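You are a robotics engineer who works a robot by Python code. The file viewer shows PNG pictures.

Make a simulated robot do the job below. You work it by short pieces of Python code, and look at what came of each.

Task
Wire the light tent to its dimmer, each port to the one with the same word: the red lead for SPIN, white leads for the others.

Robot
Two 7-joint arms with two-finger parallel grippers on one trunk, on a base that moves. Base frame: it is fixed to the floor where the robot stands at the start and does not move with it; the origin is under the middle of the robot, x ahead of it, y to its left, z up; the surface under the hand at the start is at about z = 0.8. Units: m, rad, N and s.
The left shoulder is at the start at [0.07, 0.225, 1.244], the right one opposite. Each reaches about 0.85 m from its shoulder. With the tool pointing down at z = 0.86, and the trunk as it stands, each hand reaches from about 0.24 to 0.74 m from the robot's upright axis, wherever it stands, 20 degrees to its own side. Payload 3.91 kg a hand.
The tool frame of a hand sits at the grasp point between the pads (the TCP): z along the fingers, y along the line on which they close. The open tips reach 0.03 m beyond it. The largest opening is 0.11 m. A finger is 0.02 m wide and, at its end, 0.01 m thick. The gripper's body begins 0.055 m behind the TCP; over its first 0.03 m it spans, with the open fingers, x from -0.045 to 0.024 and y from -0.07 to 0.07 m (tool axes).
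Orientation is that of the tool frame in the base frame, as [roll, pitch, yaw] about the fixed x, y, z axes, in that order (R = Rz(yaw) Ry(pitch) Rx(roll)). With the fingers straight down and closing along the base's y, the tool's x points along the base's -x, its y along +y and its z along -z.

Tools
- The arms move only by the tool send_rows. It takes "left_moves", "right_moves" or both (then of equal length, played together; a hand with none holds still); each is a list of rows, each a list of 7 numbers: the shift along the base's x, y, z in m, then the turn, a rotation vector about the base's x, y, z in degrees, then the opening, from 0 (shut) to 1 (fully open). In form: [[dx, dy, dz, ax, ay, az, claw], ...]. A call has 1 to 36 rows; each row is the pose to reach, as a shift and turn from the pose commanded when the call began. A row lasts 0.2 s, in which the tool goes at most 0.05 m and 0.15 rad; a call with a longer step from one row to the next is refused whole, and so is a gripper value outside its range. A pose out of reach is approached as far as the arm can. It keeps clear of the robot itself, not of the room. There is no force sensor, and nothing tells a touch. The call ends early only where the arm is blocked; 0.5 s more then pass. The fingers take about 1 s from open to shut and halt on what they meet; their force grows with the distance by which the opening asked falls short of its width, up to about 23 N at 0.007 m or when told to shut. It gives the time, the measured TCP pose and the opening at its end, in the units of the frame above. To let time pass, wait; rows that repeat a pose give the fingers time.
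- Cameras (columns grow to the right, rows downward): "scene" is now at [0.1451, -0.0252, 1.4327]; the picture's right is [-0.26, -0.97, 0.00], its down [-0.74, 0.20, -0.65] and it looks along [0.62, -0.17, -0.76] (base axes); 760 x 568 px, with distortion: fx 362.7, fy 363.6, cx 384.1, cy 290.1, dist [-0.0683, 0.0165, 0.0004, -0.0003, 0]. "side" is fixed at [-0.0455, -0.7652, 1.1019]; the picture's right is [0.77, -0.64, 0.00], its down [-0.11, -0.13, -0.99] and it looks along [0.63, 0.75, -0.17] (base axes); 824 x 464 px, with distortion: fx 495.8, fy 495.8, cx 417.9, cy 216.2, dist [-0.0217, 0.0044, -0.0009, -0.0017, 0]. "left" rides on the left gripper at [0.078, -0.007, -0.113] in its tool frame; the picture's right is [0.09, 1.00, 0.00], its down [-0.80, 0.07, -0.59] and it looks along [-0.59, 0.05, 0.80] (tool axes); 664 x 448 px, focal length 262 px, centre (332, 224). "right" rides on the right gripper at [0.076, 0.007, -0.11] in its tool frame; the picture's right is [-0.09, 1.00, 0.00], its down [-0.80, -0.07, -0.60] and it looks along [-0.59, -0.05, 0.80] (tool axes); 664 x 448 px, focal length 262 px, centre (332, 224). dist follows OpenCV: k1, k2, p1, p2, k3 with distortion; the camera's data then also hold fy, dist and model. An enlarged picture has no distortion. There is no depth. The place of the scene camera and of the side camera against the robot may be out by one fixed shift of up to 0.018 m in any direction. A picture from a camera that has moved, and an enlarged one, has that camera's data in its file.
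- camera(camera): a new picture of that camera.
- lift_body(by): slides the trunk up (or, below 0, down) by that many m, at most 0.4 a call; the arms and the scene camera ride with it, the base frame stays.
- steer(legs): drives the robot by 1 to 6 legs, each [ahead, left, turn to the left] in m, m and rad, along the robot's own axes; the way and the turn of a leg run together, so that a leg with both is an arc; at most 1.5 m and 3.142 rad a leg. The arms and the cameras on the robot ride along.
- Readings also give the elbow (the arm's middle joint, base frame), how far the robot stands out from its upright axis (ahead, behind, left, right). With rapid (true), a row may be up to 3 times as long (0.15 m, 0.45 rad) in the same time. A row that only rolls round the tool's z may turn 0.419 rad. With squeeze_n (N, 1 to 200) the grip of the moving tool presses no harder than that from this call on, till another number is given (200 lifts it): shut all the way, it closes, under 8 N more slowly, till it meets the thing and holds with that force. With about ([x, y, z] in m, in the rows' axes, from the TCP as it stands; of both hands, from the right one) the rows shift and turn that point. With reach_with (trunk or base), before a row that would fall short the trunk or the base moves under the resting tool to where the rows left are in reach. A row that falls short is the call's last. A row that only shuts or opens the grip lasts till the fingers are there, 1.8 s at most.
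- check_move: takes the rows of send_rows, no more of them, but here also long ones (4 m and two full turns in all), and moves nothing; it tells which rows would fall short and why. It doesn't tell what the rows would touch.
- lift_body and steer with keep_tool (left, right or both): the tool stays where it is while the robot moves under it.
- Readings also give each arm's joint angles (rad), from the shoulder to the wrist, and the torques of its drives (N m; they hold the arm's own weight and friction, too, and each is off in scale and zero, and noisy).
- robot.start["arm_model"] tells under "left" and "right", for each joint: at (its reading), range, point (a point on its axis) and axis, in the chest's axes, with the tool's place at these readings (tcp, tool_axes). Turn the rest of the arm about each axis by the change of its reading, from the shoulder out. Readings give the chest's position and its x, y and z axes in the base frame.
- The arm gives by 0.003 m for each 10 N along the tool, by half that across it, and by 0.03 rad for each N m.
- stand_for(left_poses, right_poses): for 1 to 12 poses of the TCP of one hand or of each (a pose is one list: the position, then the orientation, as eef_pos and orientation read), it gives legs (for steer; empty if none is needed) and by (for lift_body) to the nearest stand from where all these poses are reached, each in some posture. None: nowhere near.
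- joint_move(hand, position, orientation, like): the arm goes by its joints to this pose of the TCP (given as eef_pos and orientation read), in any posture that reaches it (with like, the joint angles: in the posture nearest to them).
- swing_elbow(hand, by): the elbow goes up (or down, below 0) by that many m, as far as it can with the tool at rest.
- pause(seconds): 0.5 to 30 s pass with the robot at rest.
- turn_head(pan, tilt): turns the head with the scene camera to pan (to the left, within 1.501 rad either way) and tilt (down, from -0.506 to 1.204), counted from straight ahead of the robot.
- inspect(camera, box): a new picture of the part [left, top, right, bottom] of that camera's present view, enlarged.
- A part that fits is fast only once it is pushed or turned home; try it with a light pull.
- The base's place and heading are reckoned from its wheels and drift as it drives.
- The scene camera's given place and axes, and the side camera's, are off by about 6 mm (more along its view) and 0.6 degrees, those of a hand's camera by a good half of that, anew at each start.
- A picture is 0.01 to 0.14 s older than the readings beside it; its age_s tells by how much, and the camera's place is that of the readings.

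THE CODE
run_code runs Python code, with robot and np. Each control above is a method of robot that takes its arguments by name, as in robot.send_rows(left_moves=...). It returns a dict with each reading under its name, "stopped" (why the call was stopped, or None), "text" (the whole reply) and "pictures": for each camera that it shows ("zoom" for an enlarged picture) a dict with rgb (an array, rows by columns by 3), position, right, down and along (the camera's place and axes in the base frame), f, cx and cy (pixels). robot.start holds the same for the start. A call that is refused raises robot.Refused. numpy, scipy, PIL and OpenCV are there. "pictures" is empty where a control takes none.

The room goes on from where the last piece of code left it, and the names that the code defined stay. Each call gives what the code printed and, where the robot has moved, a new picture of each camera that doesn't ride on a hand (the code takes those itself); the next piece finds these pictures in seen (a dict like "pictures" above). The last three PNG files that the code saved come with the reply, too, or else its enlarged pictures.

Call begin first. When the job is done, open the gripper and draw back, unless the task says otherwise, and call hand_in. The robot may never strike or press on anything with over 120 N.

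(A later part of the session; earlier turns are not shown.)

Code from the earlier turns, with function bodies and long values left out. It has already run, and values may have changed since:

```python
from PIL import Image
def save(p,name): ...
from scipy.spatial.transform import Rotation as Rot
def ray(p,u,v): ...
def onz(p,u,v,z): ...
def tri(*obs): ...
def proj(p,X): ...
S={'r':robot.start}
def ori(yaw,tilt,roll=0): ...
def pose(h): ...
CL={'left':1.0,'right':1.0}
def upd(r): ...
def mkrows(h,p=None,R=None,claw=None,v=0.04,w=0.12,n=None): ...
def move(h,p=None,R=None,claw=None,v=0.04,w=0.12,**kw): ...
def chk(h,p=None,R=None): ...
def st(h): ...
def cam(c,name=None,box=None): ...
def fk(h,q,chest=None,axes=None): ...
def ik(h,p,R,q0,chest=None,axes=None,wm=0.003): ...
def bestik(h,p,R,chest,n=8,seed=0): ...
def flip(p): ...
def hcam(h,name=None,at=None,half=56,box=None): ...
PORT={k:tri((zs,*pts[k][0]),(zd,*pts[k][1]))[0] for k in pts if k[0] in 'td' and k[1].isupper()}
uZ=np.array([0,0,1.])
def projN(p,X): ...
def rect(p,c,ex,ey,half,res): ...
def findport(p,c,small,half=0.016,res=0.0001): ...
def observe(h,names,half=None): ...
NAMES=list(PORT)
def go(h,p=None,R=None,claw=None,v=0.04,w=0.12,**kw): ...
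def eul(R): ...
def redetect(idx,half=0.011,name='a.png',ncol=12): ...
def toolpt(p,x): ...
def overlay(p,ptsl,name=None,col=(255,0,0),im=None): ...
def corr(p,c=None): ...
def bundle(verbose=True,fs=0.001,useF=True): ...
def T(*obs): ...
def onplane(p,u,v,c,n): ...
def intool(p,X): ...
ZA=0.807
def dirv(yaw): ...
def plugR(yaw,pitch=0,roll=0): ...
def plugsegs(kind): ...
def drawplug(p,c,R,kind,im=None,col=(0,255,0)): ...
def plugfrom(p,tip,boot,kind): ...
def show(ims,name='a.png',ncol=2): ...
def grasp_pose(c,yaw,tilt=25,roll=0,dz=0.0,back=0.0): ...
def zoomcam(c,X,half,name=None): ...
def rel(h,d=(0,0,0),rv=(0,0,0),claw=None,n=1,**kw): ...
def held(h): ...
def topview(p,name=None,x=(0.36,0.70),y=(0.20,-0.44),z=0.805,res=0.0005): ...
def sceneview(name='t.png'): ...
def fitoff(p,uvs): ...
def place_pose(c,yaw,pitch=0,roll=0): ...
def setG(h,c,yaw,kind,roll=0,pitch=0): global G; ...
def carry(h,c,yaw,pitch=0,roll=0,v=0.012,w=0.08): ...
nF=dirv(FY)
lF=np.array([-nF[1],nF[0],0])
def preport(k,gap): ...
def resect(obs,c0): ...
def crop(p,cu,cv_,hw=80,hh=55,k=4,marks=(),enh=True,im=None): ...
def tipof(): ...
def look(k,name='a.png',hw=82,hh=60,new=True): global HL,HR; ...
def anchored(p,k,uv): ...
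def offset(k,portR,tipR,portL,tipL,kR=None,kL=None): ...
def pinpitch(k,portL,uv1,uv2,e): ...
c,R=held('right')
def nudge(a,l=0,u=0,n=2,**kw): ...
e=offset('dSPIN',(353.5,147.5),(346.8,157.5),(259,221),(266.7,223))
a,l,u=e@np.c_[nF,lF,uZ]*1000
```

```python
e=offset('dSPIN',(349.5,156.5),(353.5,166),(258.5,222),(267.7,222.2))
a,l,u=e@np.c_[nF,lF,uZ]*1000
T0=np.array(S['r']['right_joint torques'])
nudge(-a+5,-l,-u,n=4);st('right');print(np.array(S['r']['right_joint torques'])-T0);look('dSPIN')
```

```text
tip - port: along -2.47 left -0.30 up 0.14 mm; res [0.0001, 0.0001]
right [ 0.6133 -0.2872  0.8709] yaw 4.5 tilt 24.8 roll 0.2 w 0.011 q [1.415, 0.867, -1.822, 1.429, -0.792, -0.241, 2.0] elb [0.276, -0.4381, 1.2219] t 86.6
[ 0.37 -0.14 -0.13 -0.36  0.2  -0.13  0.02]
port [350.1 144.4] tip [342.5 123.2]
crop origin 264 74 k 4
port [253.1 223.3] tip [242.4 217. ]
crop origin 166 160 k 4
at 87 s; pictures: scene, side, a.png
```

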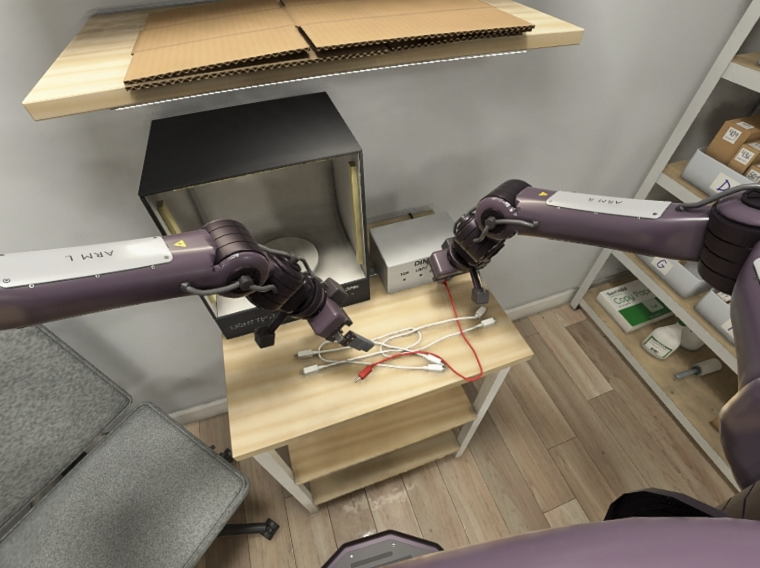

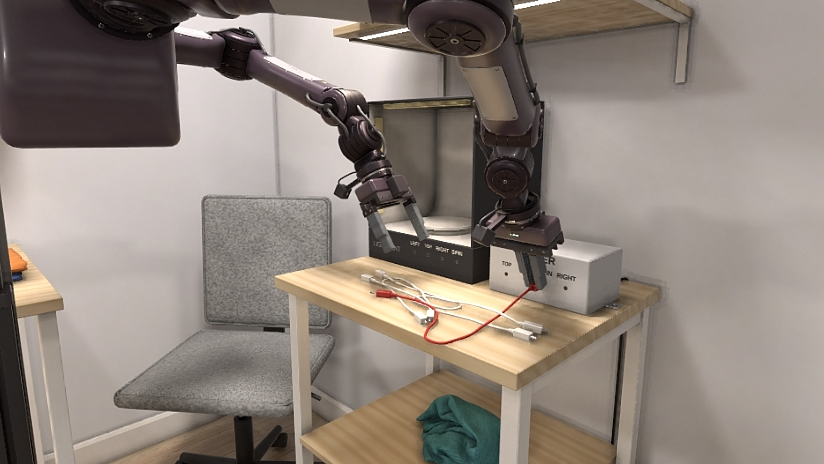

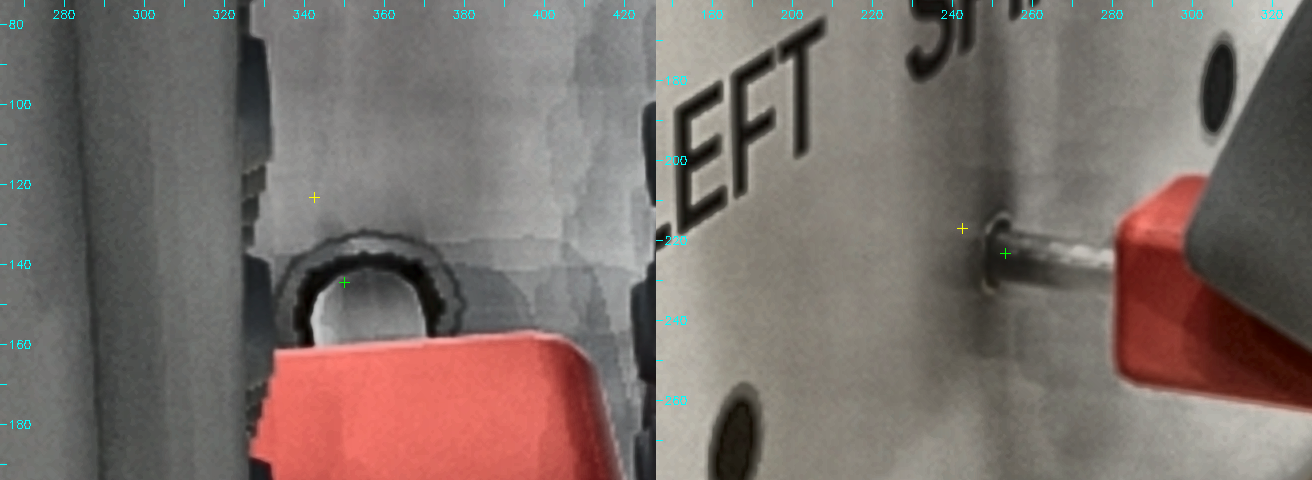

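```python
def force(T0,h='right'):
    r=S['r'];p,R,P,A=fk(h,r[h+'_joint angles']);c=p+R@np.array([0,0,0.03])
    J=np.array([np.cross(A[i],c-P[i]) for i in range(7)]);dT=np.array(r[h+'_joint torques'])-T0
    W=1/np.array([1,1,0.6,0.6,0.15,0.15,0.1]);F=np.linalg.lstsq(J*W[:,None],dT*W,rcond=None)[0]
    print('dT',dT,'F(along,left,up)',(F@np.c_[nF,lF,uZ]).round(1),'tip',((tipof()-PORT[KP])@np.c_[nF,lF,uZ]*1000).round(1))
KP='dSPIN'
T0=np.array(S['r']['right_joint torques'])
nudge(4,0,0,n=2);force(T0)
nudge(4,0,0,n=2);force(T0);look('dSPIN')
```

```text
dT [ 1.45 -0.03  1.01  0.23  0.61 -0.06 -0.04] F(along,left,up) [1.5 0.6 1.5] tip [ 6.5  0.  -0.3]
dT [ 2.24 -0.97  1.85 -0.65  1.34 -0.15 -0.07] F(along,left,up) [5.  1.  0.2] tip [6.7 0.2 0.1]
port [348.2 139.3] tip [341.9 110.4]
crop origin 263 65 k 4
port [254. 222.] tip [229.8 218.3]
crop origin 160 160 k 4
at 88 s; pictures: scene, side, a.png
```

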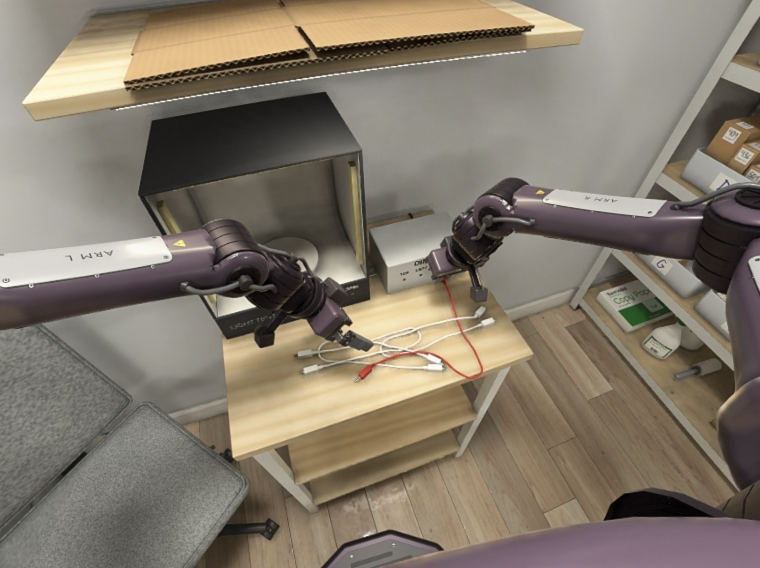

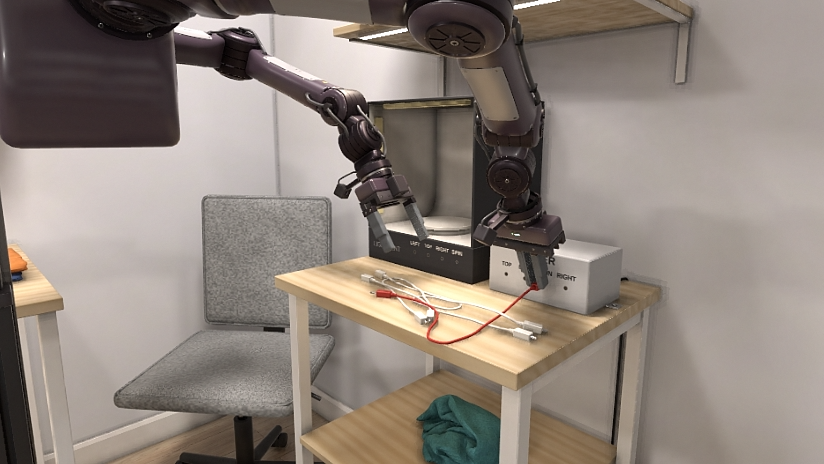

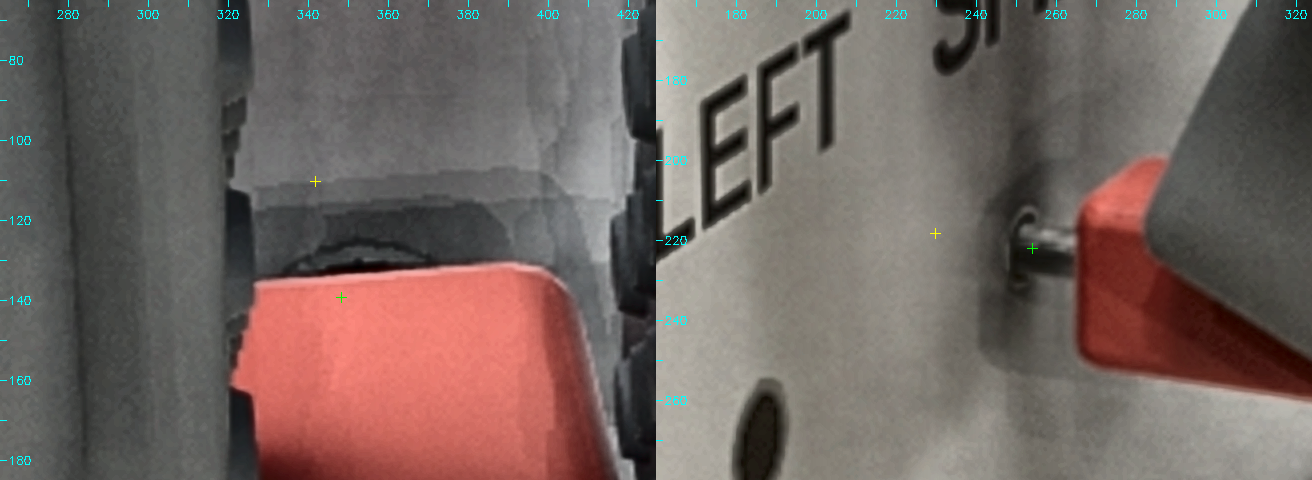

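```python
st('right')
def plugang():
    c,R=held('right');return np.degrees(np.arctan2(R[1,0],R[0,0])),np.degrees(np.arcsin(R[2,0]))
print(plugang())
for i in range(2):
    nudge(3,0,0,n=2);force(T0);print(plugang())
look('dSPIN')
```

```text
right [ 0.6173 -0.2874  0.8695] yaw 4.6 tilt 24.8 roll 0.2 w 0.011 q [1.415, 0.852, -1.819, 1.403, -0.798, -0.232, 1.993] elb [0.2819, -0.4375, 1.221] t 88.1
(np.float64(4.5557903250749305), np.float64(0.08496176825007867))
dT [ 1.81 -0.68  1.34 -1.6   1.66 -0.42 -0.06] F(along,left,up) [ 8.3  0.2 -3.3] tip [10.1  0.1  0.4]
(np.float64(4.670381884101109), np.float64(0.08496176825007498))
dT [ 2.92 -0.58  2.13 -2.19  2.2  -0.48 -0.07] F(along,left,up) [10.2  0.3 -2.8] tip [13.4 -0.3 -0.2]
(np.float64(4.718309420476141), np.float64(-0.029386047723505795))
port [349.9 135. ] tip [343.4  78.2]
crop origin 265 47 k 4
port [256.8 221.9] tip [209.8 215.2]
crop origin 151 159 k 4
at 90 s; pictures: scene, side, a.png
```

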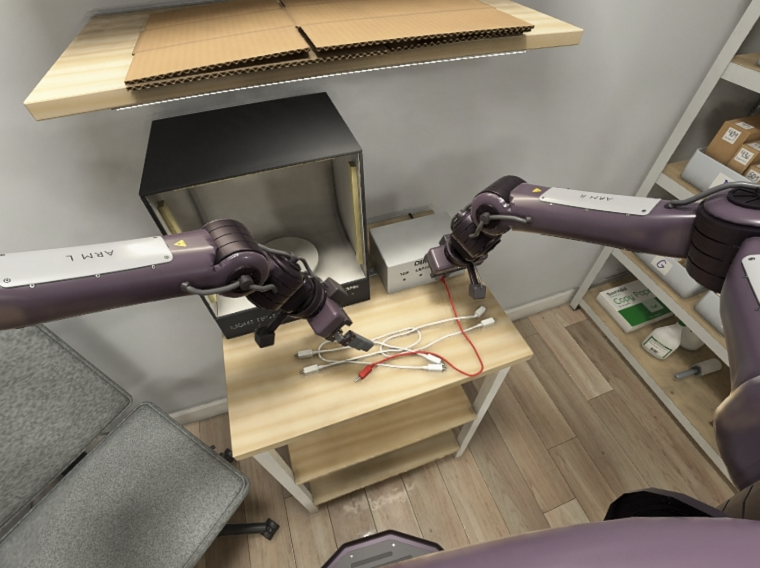

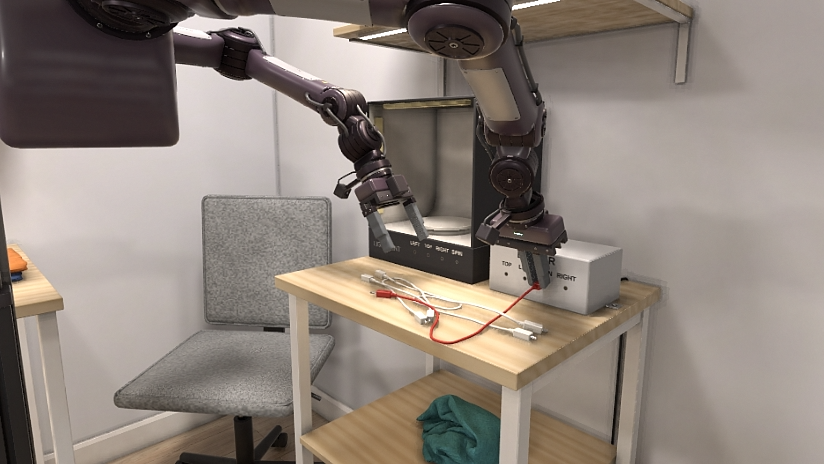

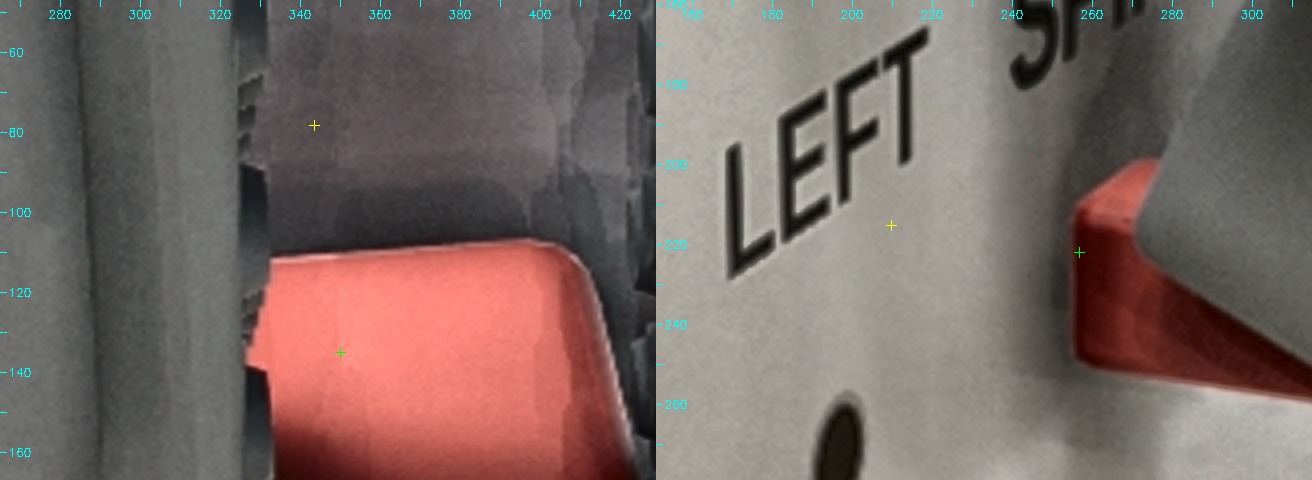

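```python
def look2(k,name='a.png'):
    global HL
    HL=hcam('left',at=PORT[k]-nF*0.012,half=56);q=corr(HL)
    m=proj(q,PORT[k]-nF*0.008)
    im=crop(HL,*m,hw=150,hh=75,k=4,enh=False,marks=[(proj(q,PORT[kk]),(0,255,0)) for kk in NAMES]+[(proj(q,PORT[k]+lF*0.0055+uZ*s_*0.005),(255,255,0)) for s_ in(-1,1)])
    Image.fromarray(im).save(name)
nudge(1.5,0,0,n=2);force(T0);look2('dSPIN','a.png')
nudge(1.5,0,0,n=2);force(T0);look2('dSPIN','b.png')
```

```text
dT [ 5.48 -0.64  2.78 -2.45  2.98 -0.64 -0.06] F(along,left,up) [12.6  0.6 -1.7] tip [13.3 -0.4 -0.3]
crop origin 131 153 k 4
dT [ 5.88 -0.66  3.37 -3.12  3.43 -0.83 -0.07] F(along,left,up) [14.9  0.3 -2.3] tip [13.4 -0.2 -0.4]
crop origin 136 151 k 4
at 91 s; pictures: scene, side, a.png, b.png
```

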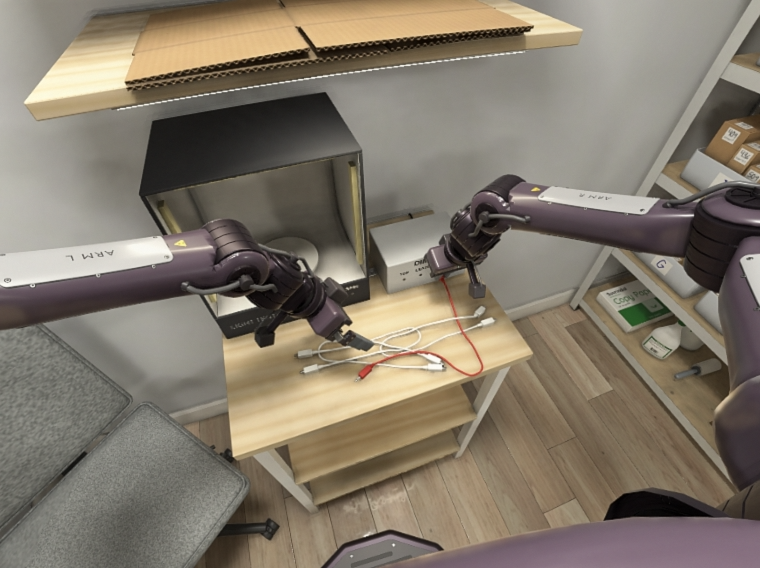

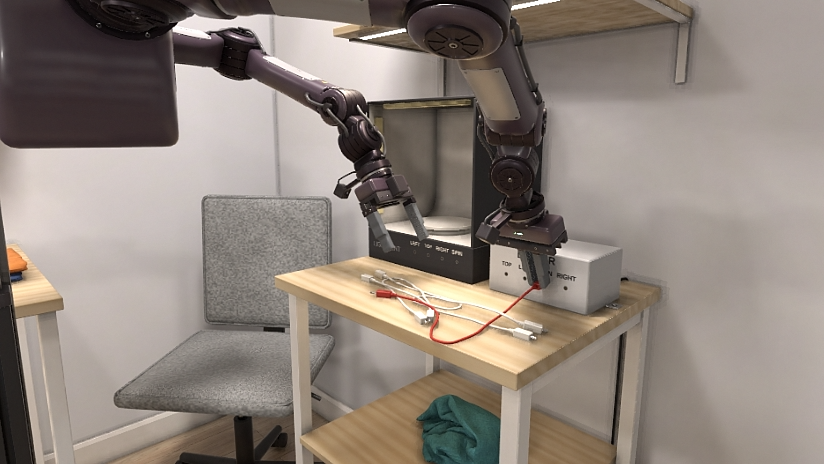

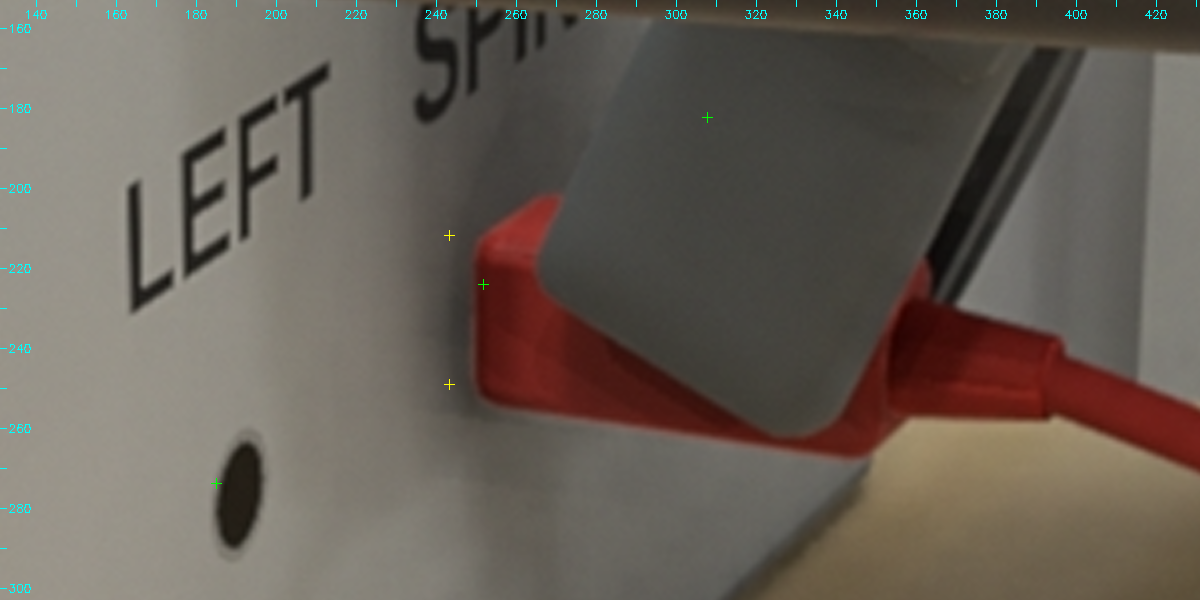

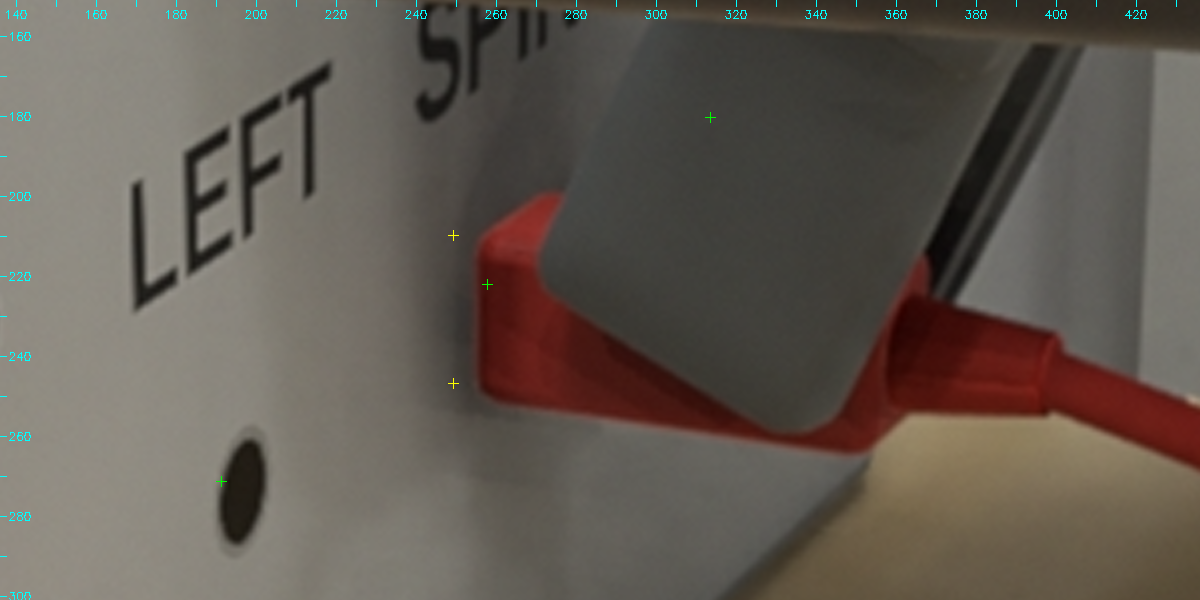

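```python
for d in(-5,-4,-2,-1.5):
    nudge(d,0,0,n=2);force(T0)
look2('dSPIN','a.png')
```

```text
dT [ 2.76 -0.67  1.76 -0.84  1.81 -0.33  0.02] F(along,left,up) [ 7.6  0.9 -1.3] tip [13.3 -0.4 -0.3]
dT [-1.44  0.85 -1.02  1.06 -1.57  0.34  0.  ] F(along,left,up) [-8.  -0.6  3.8] tip [13.3 -0.3 -0.3]
dT [-2.51  1.45 -1.58  1.34 -2.38  0.32 -0.05] F(along,left,up) [-11.6  -1.5   5.2] tip [12.5 -0.5 -0.2]
dT [-2.96  1.1  -2.6   2.2  -2.73  0.48  0.01] F(along,left,up) [-13.1  -1.1   4.6] tip [10.5 -0.1  0.4]
crop origin 135 154 k 4
at 94 s; pictures: scene, side, a.png
```

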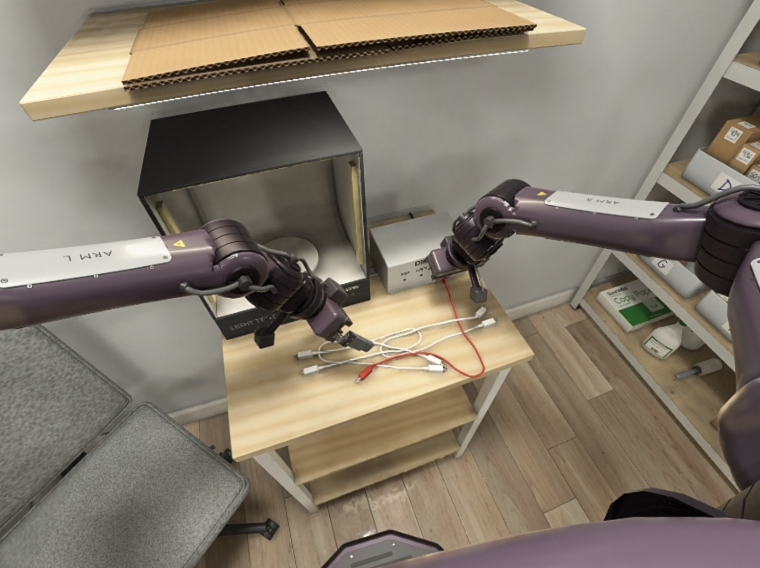

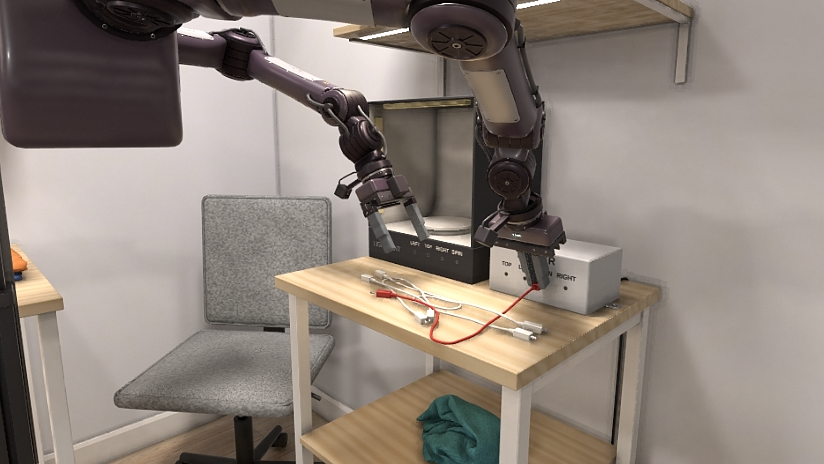

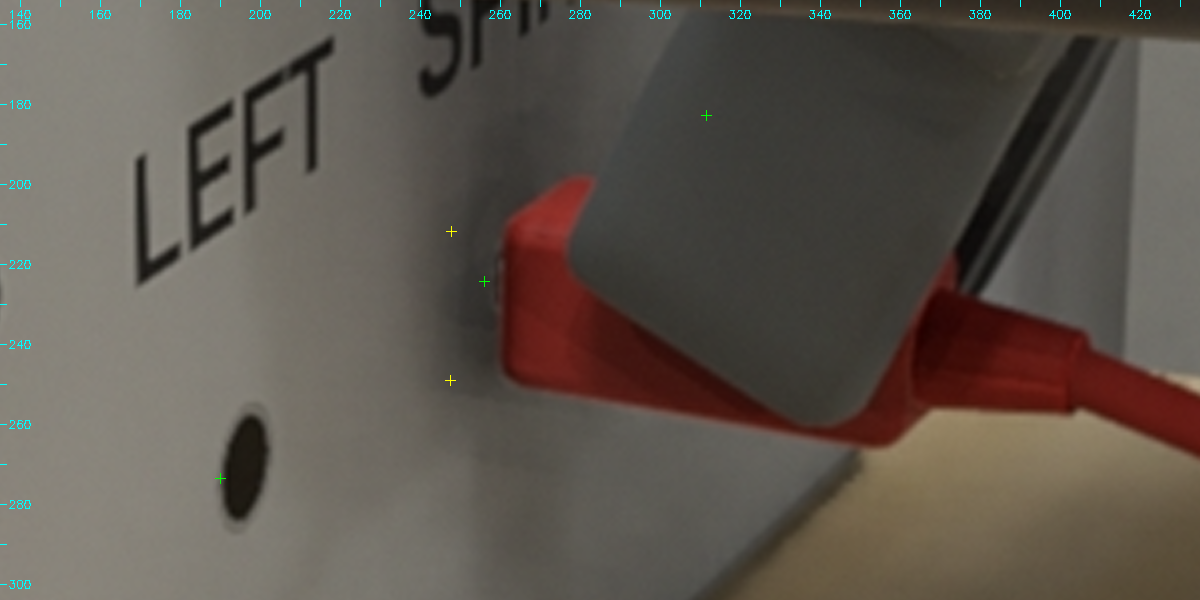

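```python
nudge(8,0,0,n=4);force(T0)
nudge(4.5,0,0,n=3);force(T0);look2('dSPIN','a.png')
nudge(-5,0,0,n=2);force(T0)
rel('right',claw=0.22);force(T0)
rel('right',-nF*0.012+uZ*0.03,n=4);st('right')
look2('dSPIN','b.png')
```

```text
dT [ 3.8   0.15  1.35 -1.74  1.29 -0.41 -0.02] F(along,left,up) [ 5.1 -0.6  0.9] tip [10.5  0.   0.2]
dT [ 4.35 -0.5   2.75 -2.51  2.73 -0.65 -0.07] F(along,left,up) [12.   0.2 -2.1] tip [12.3 -0.7 -0.8]
crop origin 134 152 k 4
dT [ 1.76  0.28  0.89 -0.37  1.   -0.25 -0.08] F(along,left,up) [ 4.1  0.2 -0.3] tip [12.3 -0.8 -0.8]
dT [ 0.76 -0.35  0.29  0.06 -0.39  0.13  0.  ] F(along,left,up) [-2.9 -0.   3.1] tip [14.8  0.9 -1. ]
right [ 0.6141 -0.2888  0.8992] yaw 4.7 tilt 25.1 roll 0.1 w 0.0241 q [1.447, 0.901, -1.768, 1.48, -0.871, -0.253, 2.007] elb [0.2709, -0.4499, 1.2304] t 99.3
crop origin 135 151 k 4
at 99 s; pictures: scene, side, a.png, b.png
```

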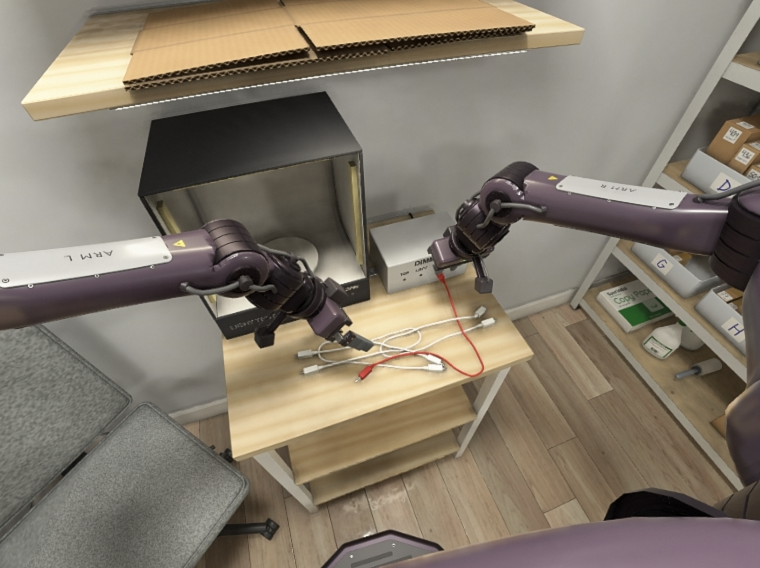

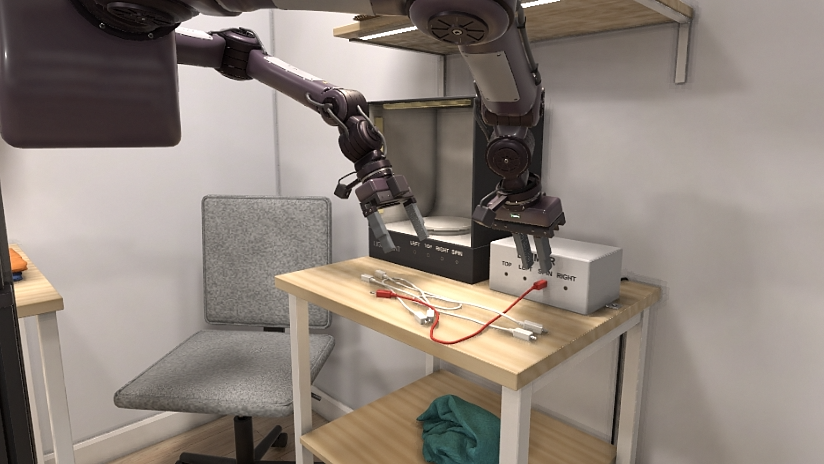

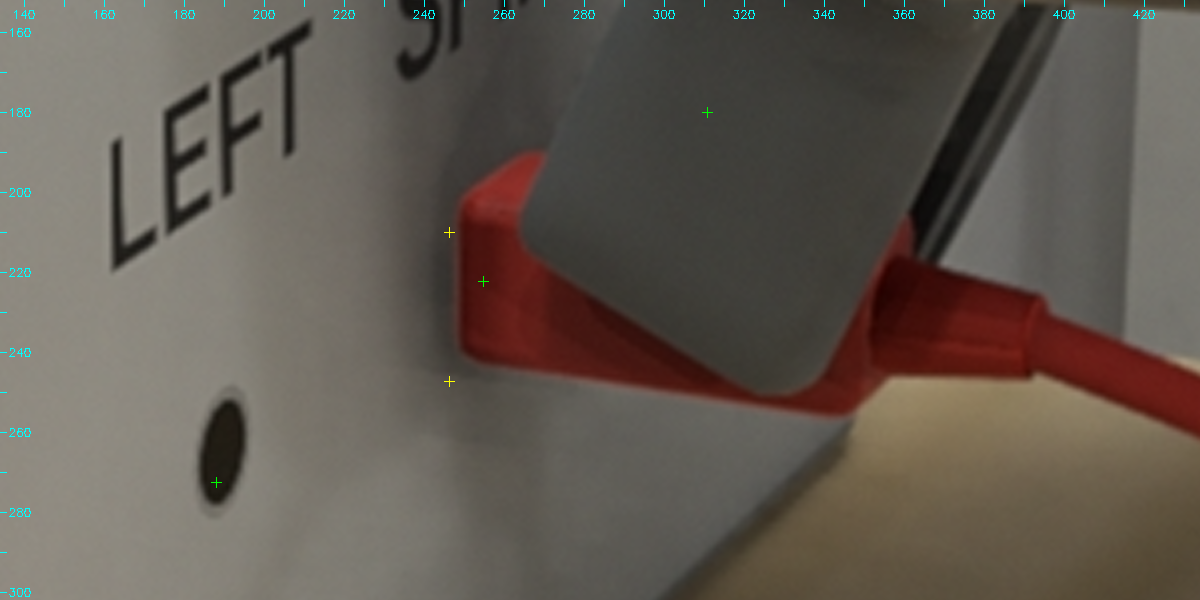

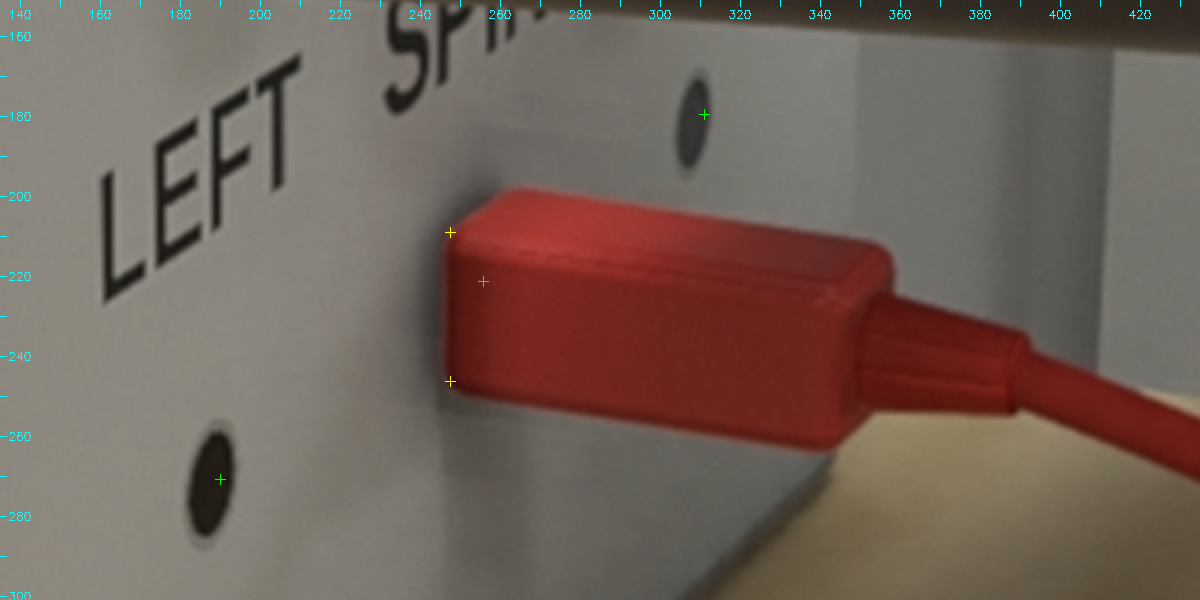

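```python
def both(lp=None,lR=None,rp=None,rR=None,v=0.04,w=0.12,lc=None,rc=None):
    n=max(len(mkrows('left',lp,lR,v=v,w=w)),len(mkrows('right',rp,rR,v=v,w=w)))
    if lc is not None: CL['left']=lc
    if rc is not None: CL['right']=rc
    L=mkrows('left',lp,lR,n=n);Rr=mkrows('right',rp,rR,n=n)
    t=robot.check_move(left_moves=L,right_moves=Rr)['text']
    if 'every row is in reach' not in t: raise RuntimeError(t)
    return upd(robot.send_rows(left_moves=L,right_moves=Rr))
LP=(np.array([0.47,0.17,0.97]),ori(-70,25));RP=(np.array([0.53,-0.40,0.98]),ori(50,15))
go('right',[0.57,-0.30,0.94],ori(5,25))
both(*LP,*RP);st('left');st('right')
sceneview('a.png');cam('side','b.png',[345,240,585,375]);
```

```text
left [0.4696 0.1733 0.9737] yaw -70.1 tilt 24.9 roll 0.0 w 0.1099 q [1.922, 1.021, -2.155, 1.99, -0.817, 0.168, 1.318] elb [0.2326, 0.4726, 1.3086] t 102.9
right [ 0.5309 -0.3994  0.9797] yaw 50.1 tilt 14.9 roll 0.3 w 0.0241 q [1.688, 1.185, -1.796, 1.47, -1.237, 0.201, 1.007] elb [0.201, -0.496, 1.2666] t 102.9
at 103 s; pictures: scene, side, a.png, b.png
```

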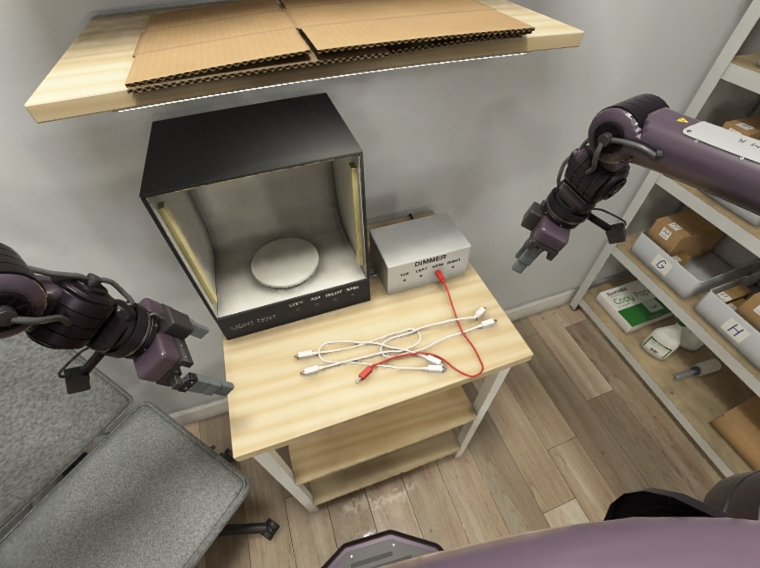

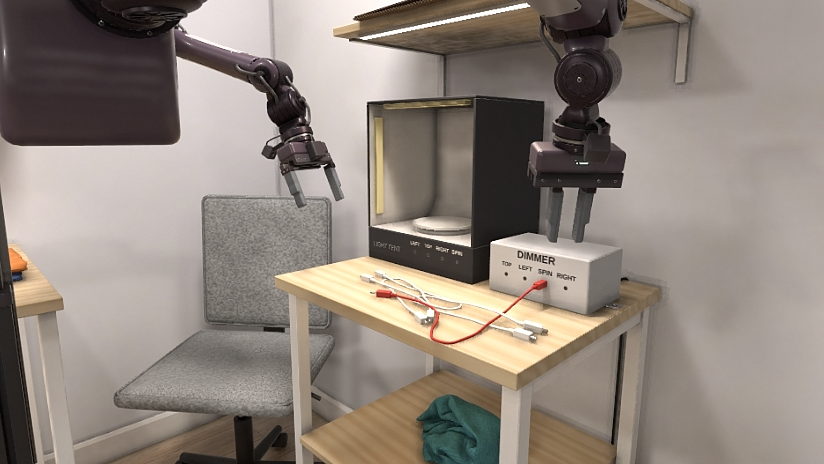

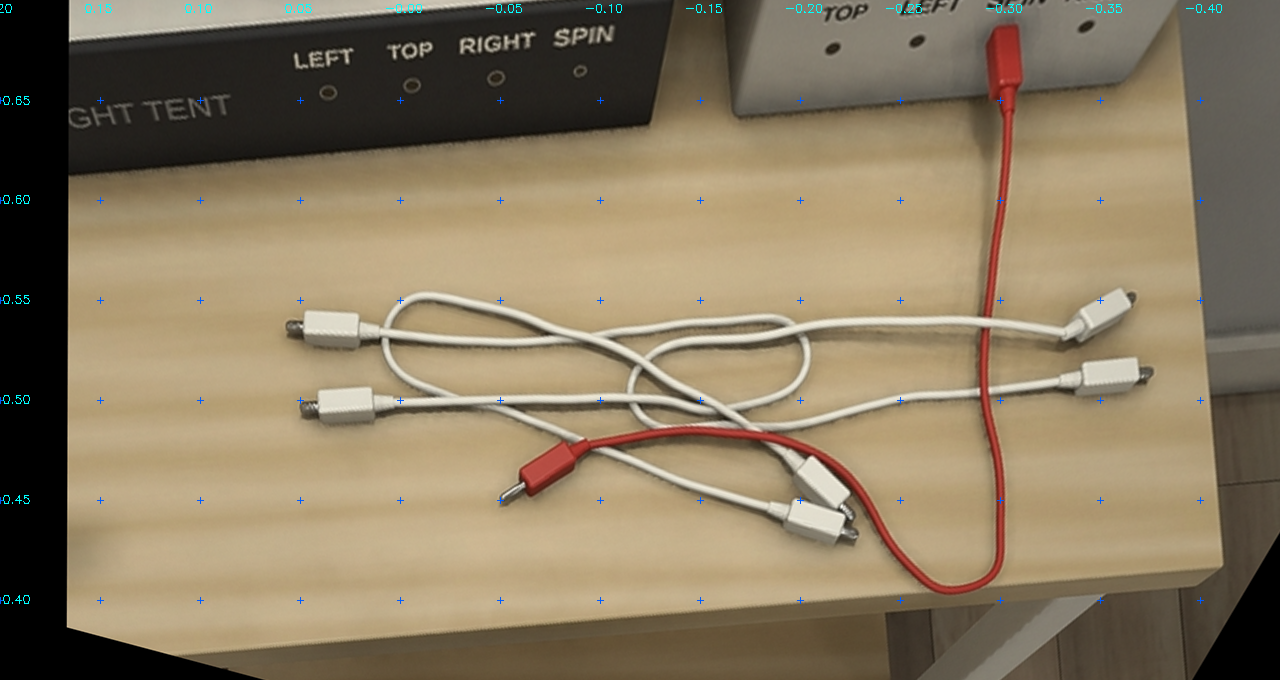

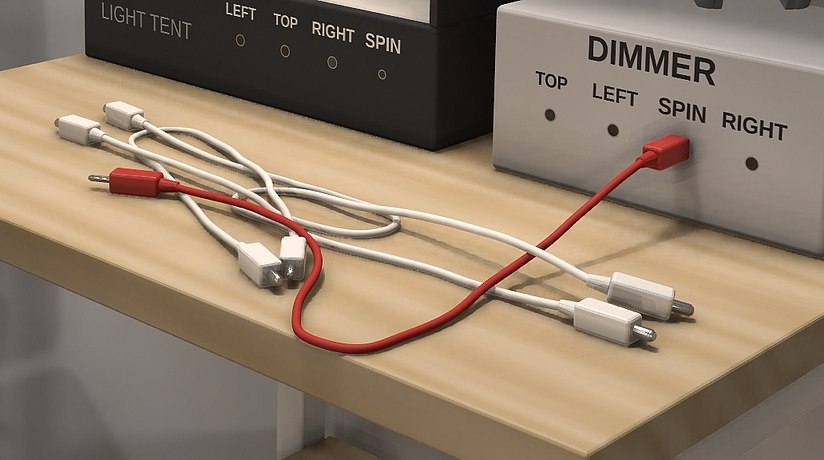

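```python
def chkpath(h,way):
    p0,Rc=pose(h);rows=[]
    for p,R in way: rows.append([*map(float,np.array(p)-p0),*map(float,np.degrees(Rot.from_matrix(R@Rc.T).as_rotvec())),1.0])
    return robot.check_move(**{h+'_moves':rows})['text']
for nm,c,y in[('C1',[0.545,-0.352],-60),('C2',[0.511,-0.354],-85),('B1park',[0.585,-0.19],-50),('B1park',[0.585,-0.19],-30),('B2',[0.438,-0.207],-105),('B1',[0.457,-0.21],-137)]:
    gp,gR=grasp_pose(c,y)
    print(nm,y,'R:',chkpath('right',[([0.52,-0.3,0.92],ori(0,25)),(gp+[0,0,0.04],gR),(gp,gR)])[:170])
    print(nm,y,'L:',chkpath('left',[(gp+[0,0,0.04],gR),(gp,gR)])[:170])
```

```text
C1 -60 R: right hand would fall short: row 2 (row 2: joint 5, 7 at its end (1 is at the shoulder); short by 0.004 m and 0.105 rad; another posture of the arm reaches the last pose;
C1 -60 L: left hand would fall short: row 1, 2 (row 1: the arm would meet the robot's body; short by 0.107 m and 0.035 rad; no clear posture reaches the last pose from here; it doe
C2 -85 R: right hand would fall short: row 2, 3 (row 2: joint 5, 7 at its end (1 is at the shoulder); short by 0.028 m and 0.681 rad; another posture of the arm reaches the last po
C2 -85 L: left hand would fall short: row 1, 2 (row 1: the arm would meet the robot's body; short by 0.1 m and 0.052 rad; no clear posture reaches the last pose from here; it does 
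B1park -50 R: right hand would fall short: row 2 (row 2: joint 5, 7 at its end (1 is at the shoulder); short by 0.029 m and 0.175 rad; another posture of the arm reaches the last pose;
B1park -50 L: every row is in reach
B1park -30 R: every row is in reach
B1park -30 L: every row is in reach
B2 -105 R: right hand would fall short: row 2, 3 (row 2: joint 5, 7 at its end (1 is at the shoulder); short by 0.095 m and 1.257 rad; another posture of the arm reaches the last po
B2 -105 L: every row is in reach
B1 -137 R: every row is in reach
B1 -137 L: left hand would fall short: row 1, 2 (row 1: the arm would meet the robot's body; short by 0.018 m and 0.052 rad; the last pose is in reach with the trunk moved by -0.2 m
at 103 s; pictures: scene, side
```

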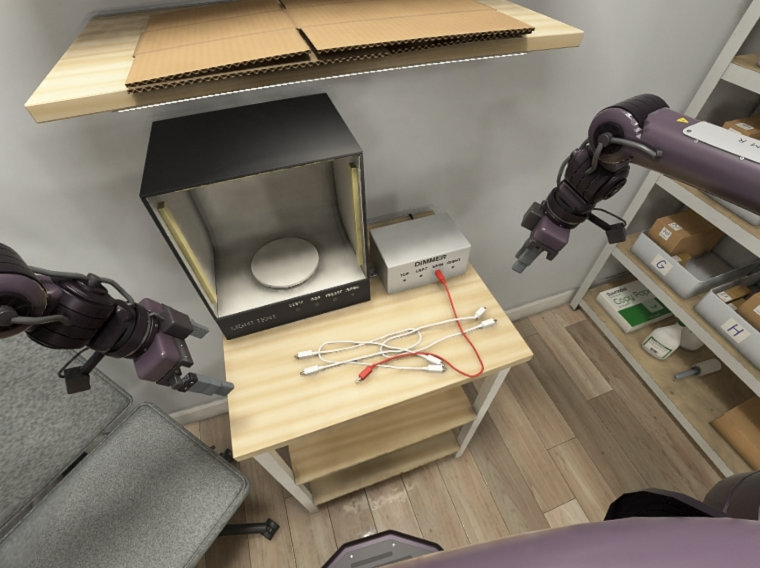

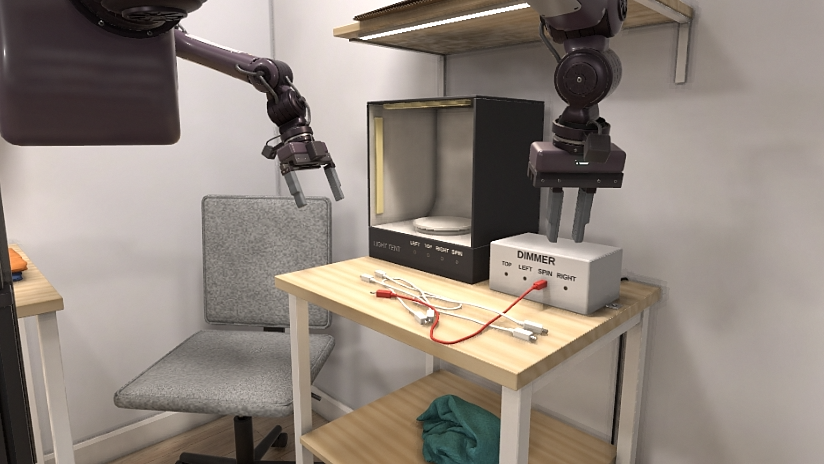

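```python
def hover(c,yaw,kind,tilt=25,hz=0.025,claw=0.22,name='a.png',via=None,hy=None):
    global HV
    gp,gR=grasp_pose(c,yaw if hy is None else hy,tilt=tilt)
    p0,_=pose('right')
    if via is not None: go('right',*via,claw=claw)
    go('right',gp+[0,0,0.065],gR,claw=claw);go('right',gp+[0,0,hz],gR,v=0.02);st('right')
    c=np.array([c[0],c[1],ZA])
    HV=hcam('right',at=c,half=70)
    show([drawplug(HV,c,plugR(yaw),kind),hcam('right')],name)
hover([0.462,-0.074],120,'r')
```

```text
right [ 0.4681 -0.0855  0.8565] yaw 119.9 tilt 24.9 roll 0.3 w 0.0241 q [1.405, 0.559, -1.859, 1.454, -1.019, 0.304, 0.393] elb [0.3271, -0.3646, 1.2172] t 107.4
at 107 s; pictures: scene, side, a.png
```

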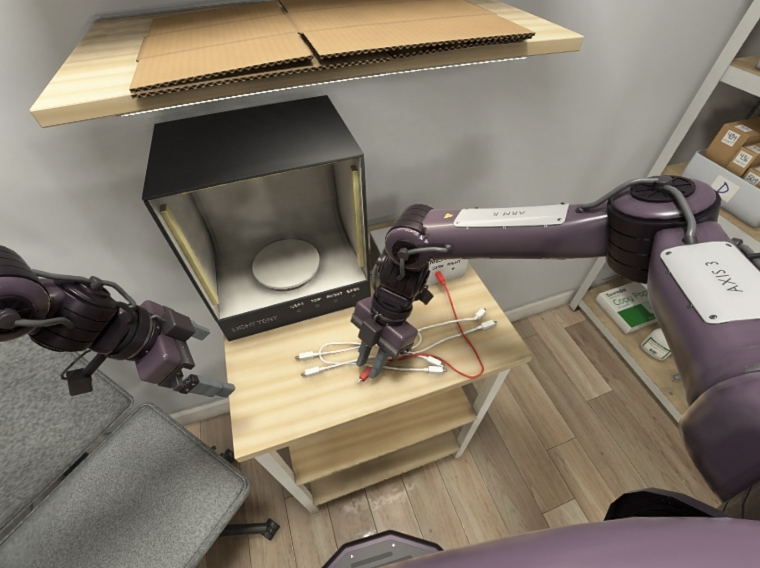

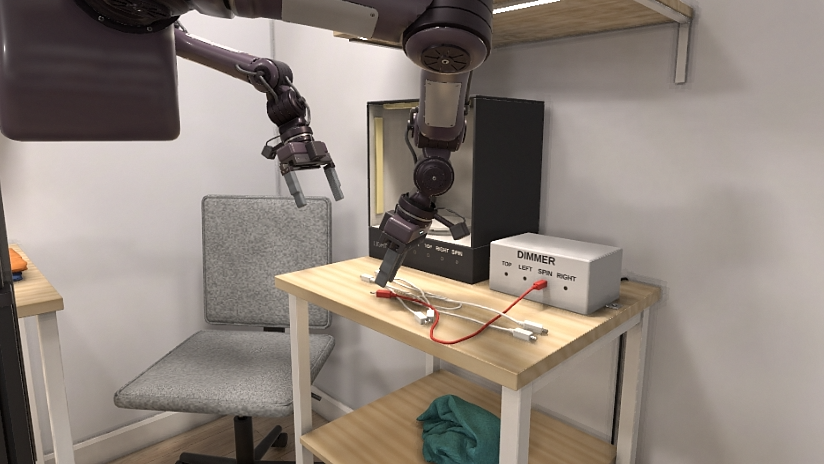

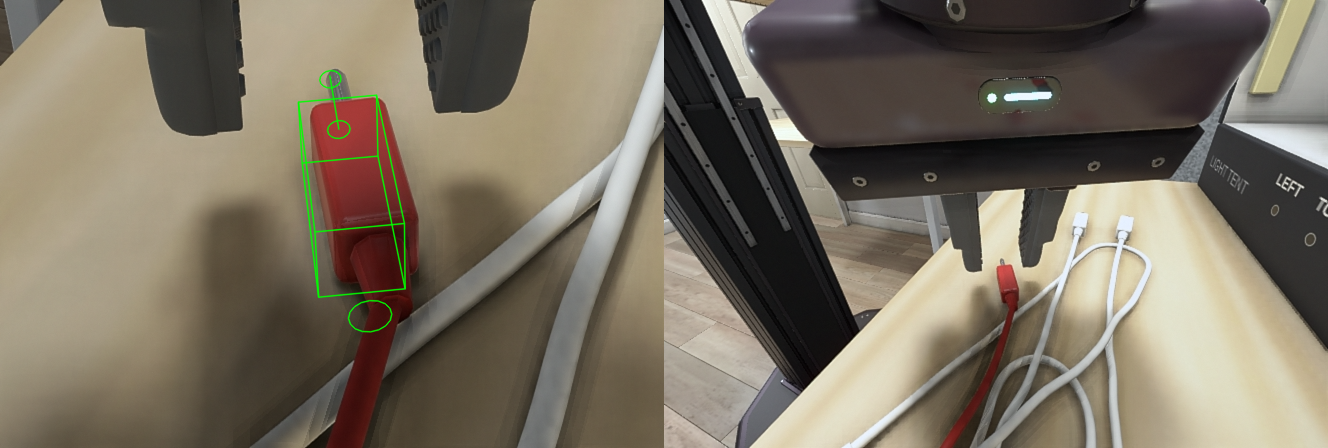

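```python
def pick(c,yaw,kind,tilt=25,side=0.0,back=0.0,dz=0.0,hy=None,lift=0.02,name='a.png',claw=None,close=True):
    hy=yaw if hy is None else hy
    gp,gR=grasp_pose(c,hy,tilt=tilt,dz=dz,back=back);gp=gp+dirv(hy+90)*side
    go('right',gp+[0,0,0.015],gR,v=0.01,claw=claw);go('right',gp,gR,v=0.005)
    tp,_=pose('right')
    if abs(tp[2]-gp[2])>0.001: rel('right',(0,0,(gp[2]-tp[2])*0.7))
    st('right');im0=drawplug(hcam('right',at=c,half=64),c,plugR(yaw),kind)
    if not close: show([im0,zoomcam('side',c+[0,0,0.015],69)],name);return
    rel('right',claw=0);rel('right',n=2);setG('right',c,yaw,kind)
    rel('right',(0,0,lift),n=max(2,int(lift/0.007)));st('right')
    show([im0,drawplug(hcam('right',at=held('right')[0],half=64),*held('right'),kind)],name)
c,yaw=plugfrom(HV,(336,75),(389,304),'r')
pick(c,yaw,'r',side=0.002,back=-0.007,claw=0.2)
```

```text
centre [ 0.4633 -0.0723  0.807 ] yaw 121.9 len 0.0501
right [ 0.466  -0.0787  0.8338] yaw 122.1 tilt 25.2 roll 0.2 w 0.022 q [1.365, 0.51, -1.881, 1.386, -0.995, 0.312, 0.335] elb [0.334, -0.3522, 1.2039] t 110.1
{'c': array([0.0072, 0.    , 0.0271]), 'R': array([[-0.9073,  0.    , -0.4205],
       [ 0.    ,  1.    ,  0.    ],
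       [ 0.4205,  0.    , -0.9073]]), 'k': 'r'}
right [ 0.4656 -0.0788  0.8528] yaw 122.2 tilt 24.8 roll -0.1 w 0.0109 q [1.398, 0.539, -1.861, 1.442, -1.025, 0.305, 0.36] elb [0.3297, -0.3623, 1.2147] t 112.1
at 112 s; pictures: scene, side, a.png
```

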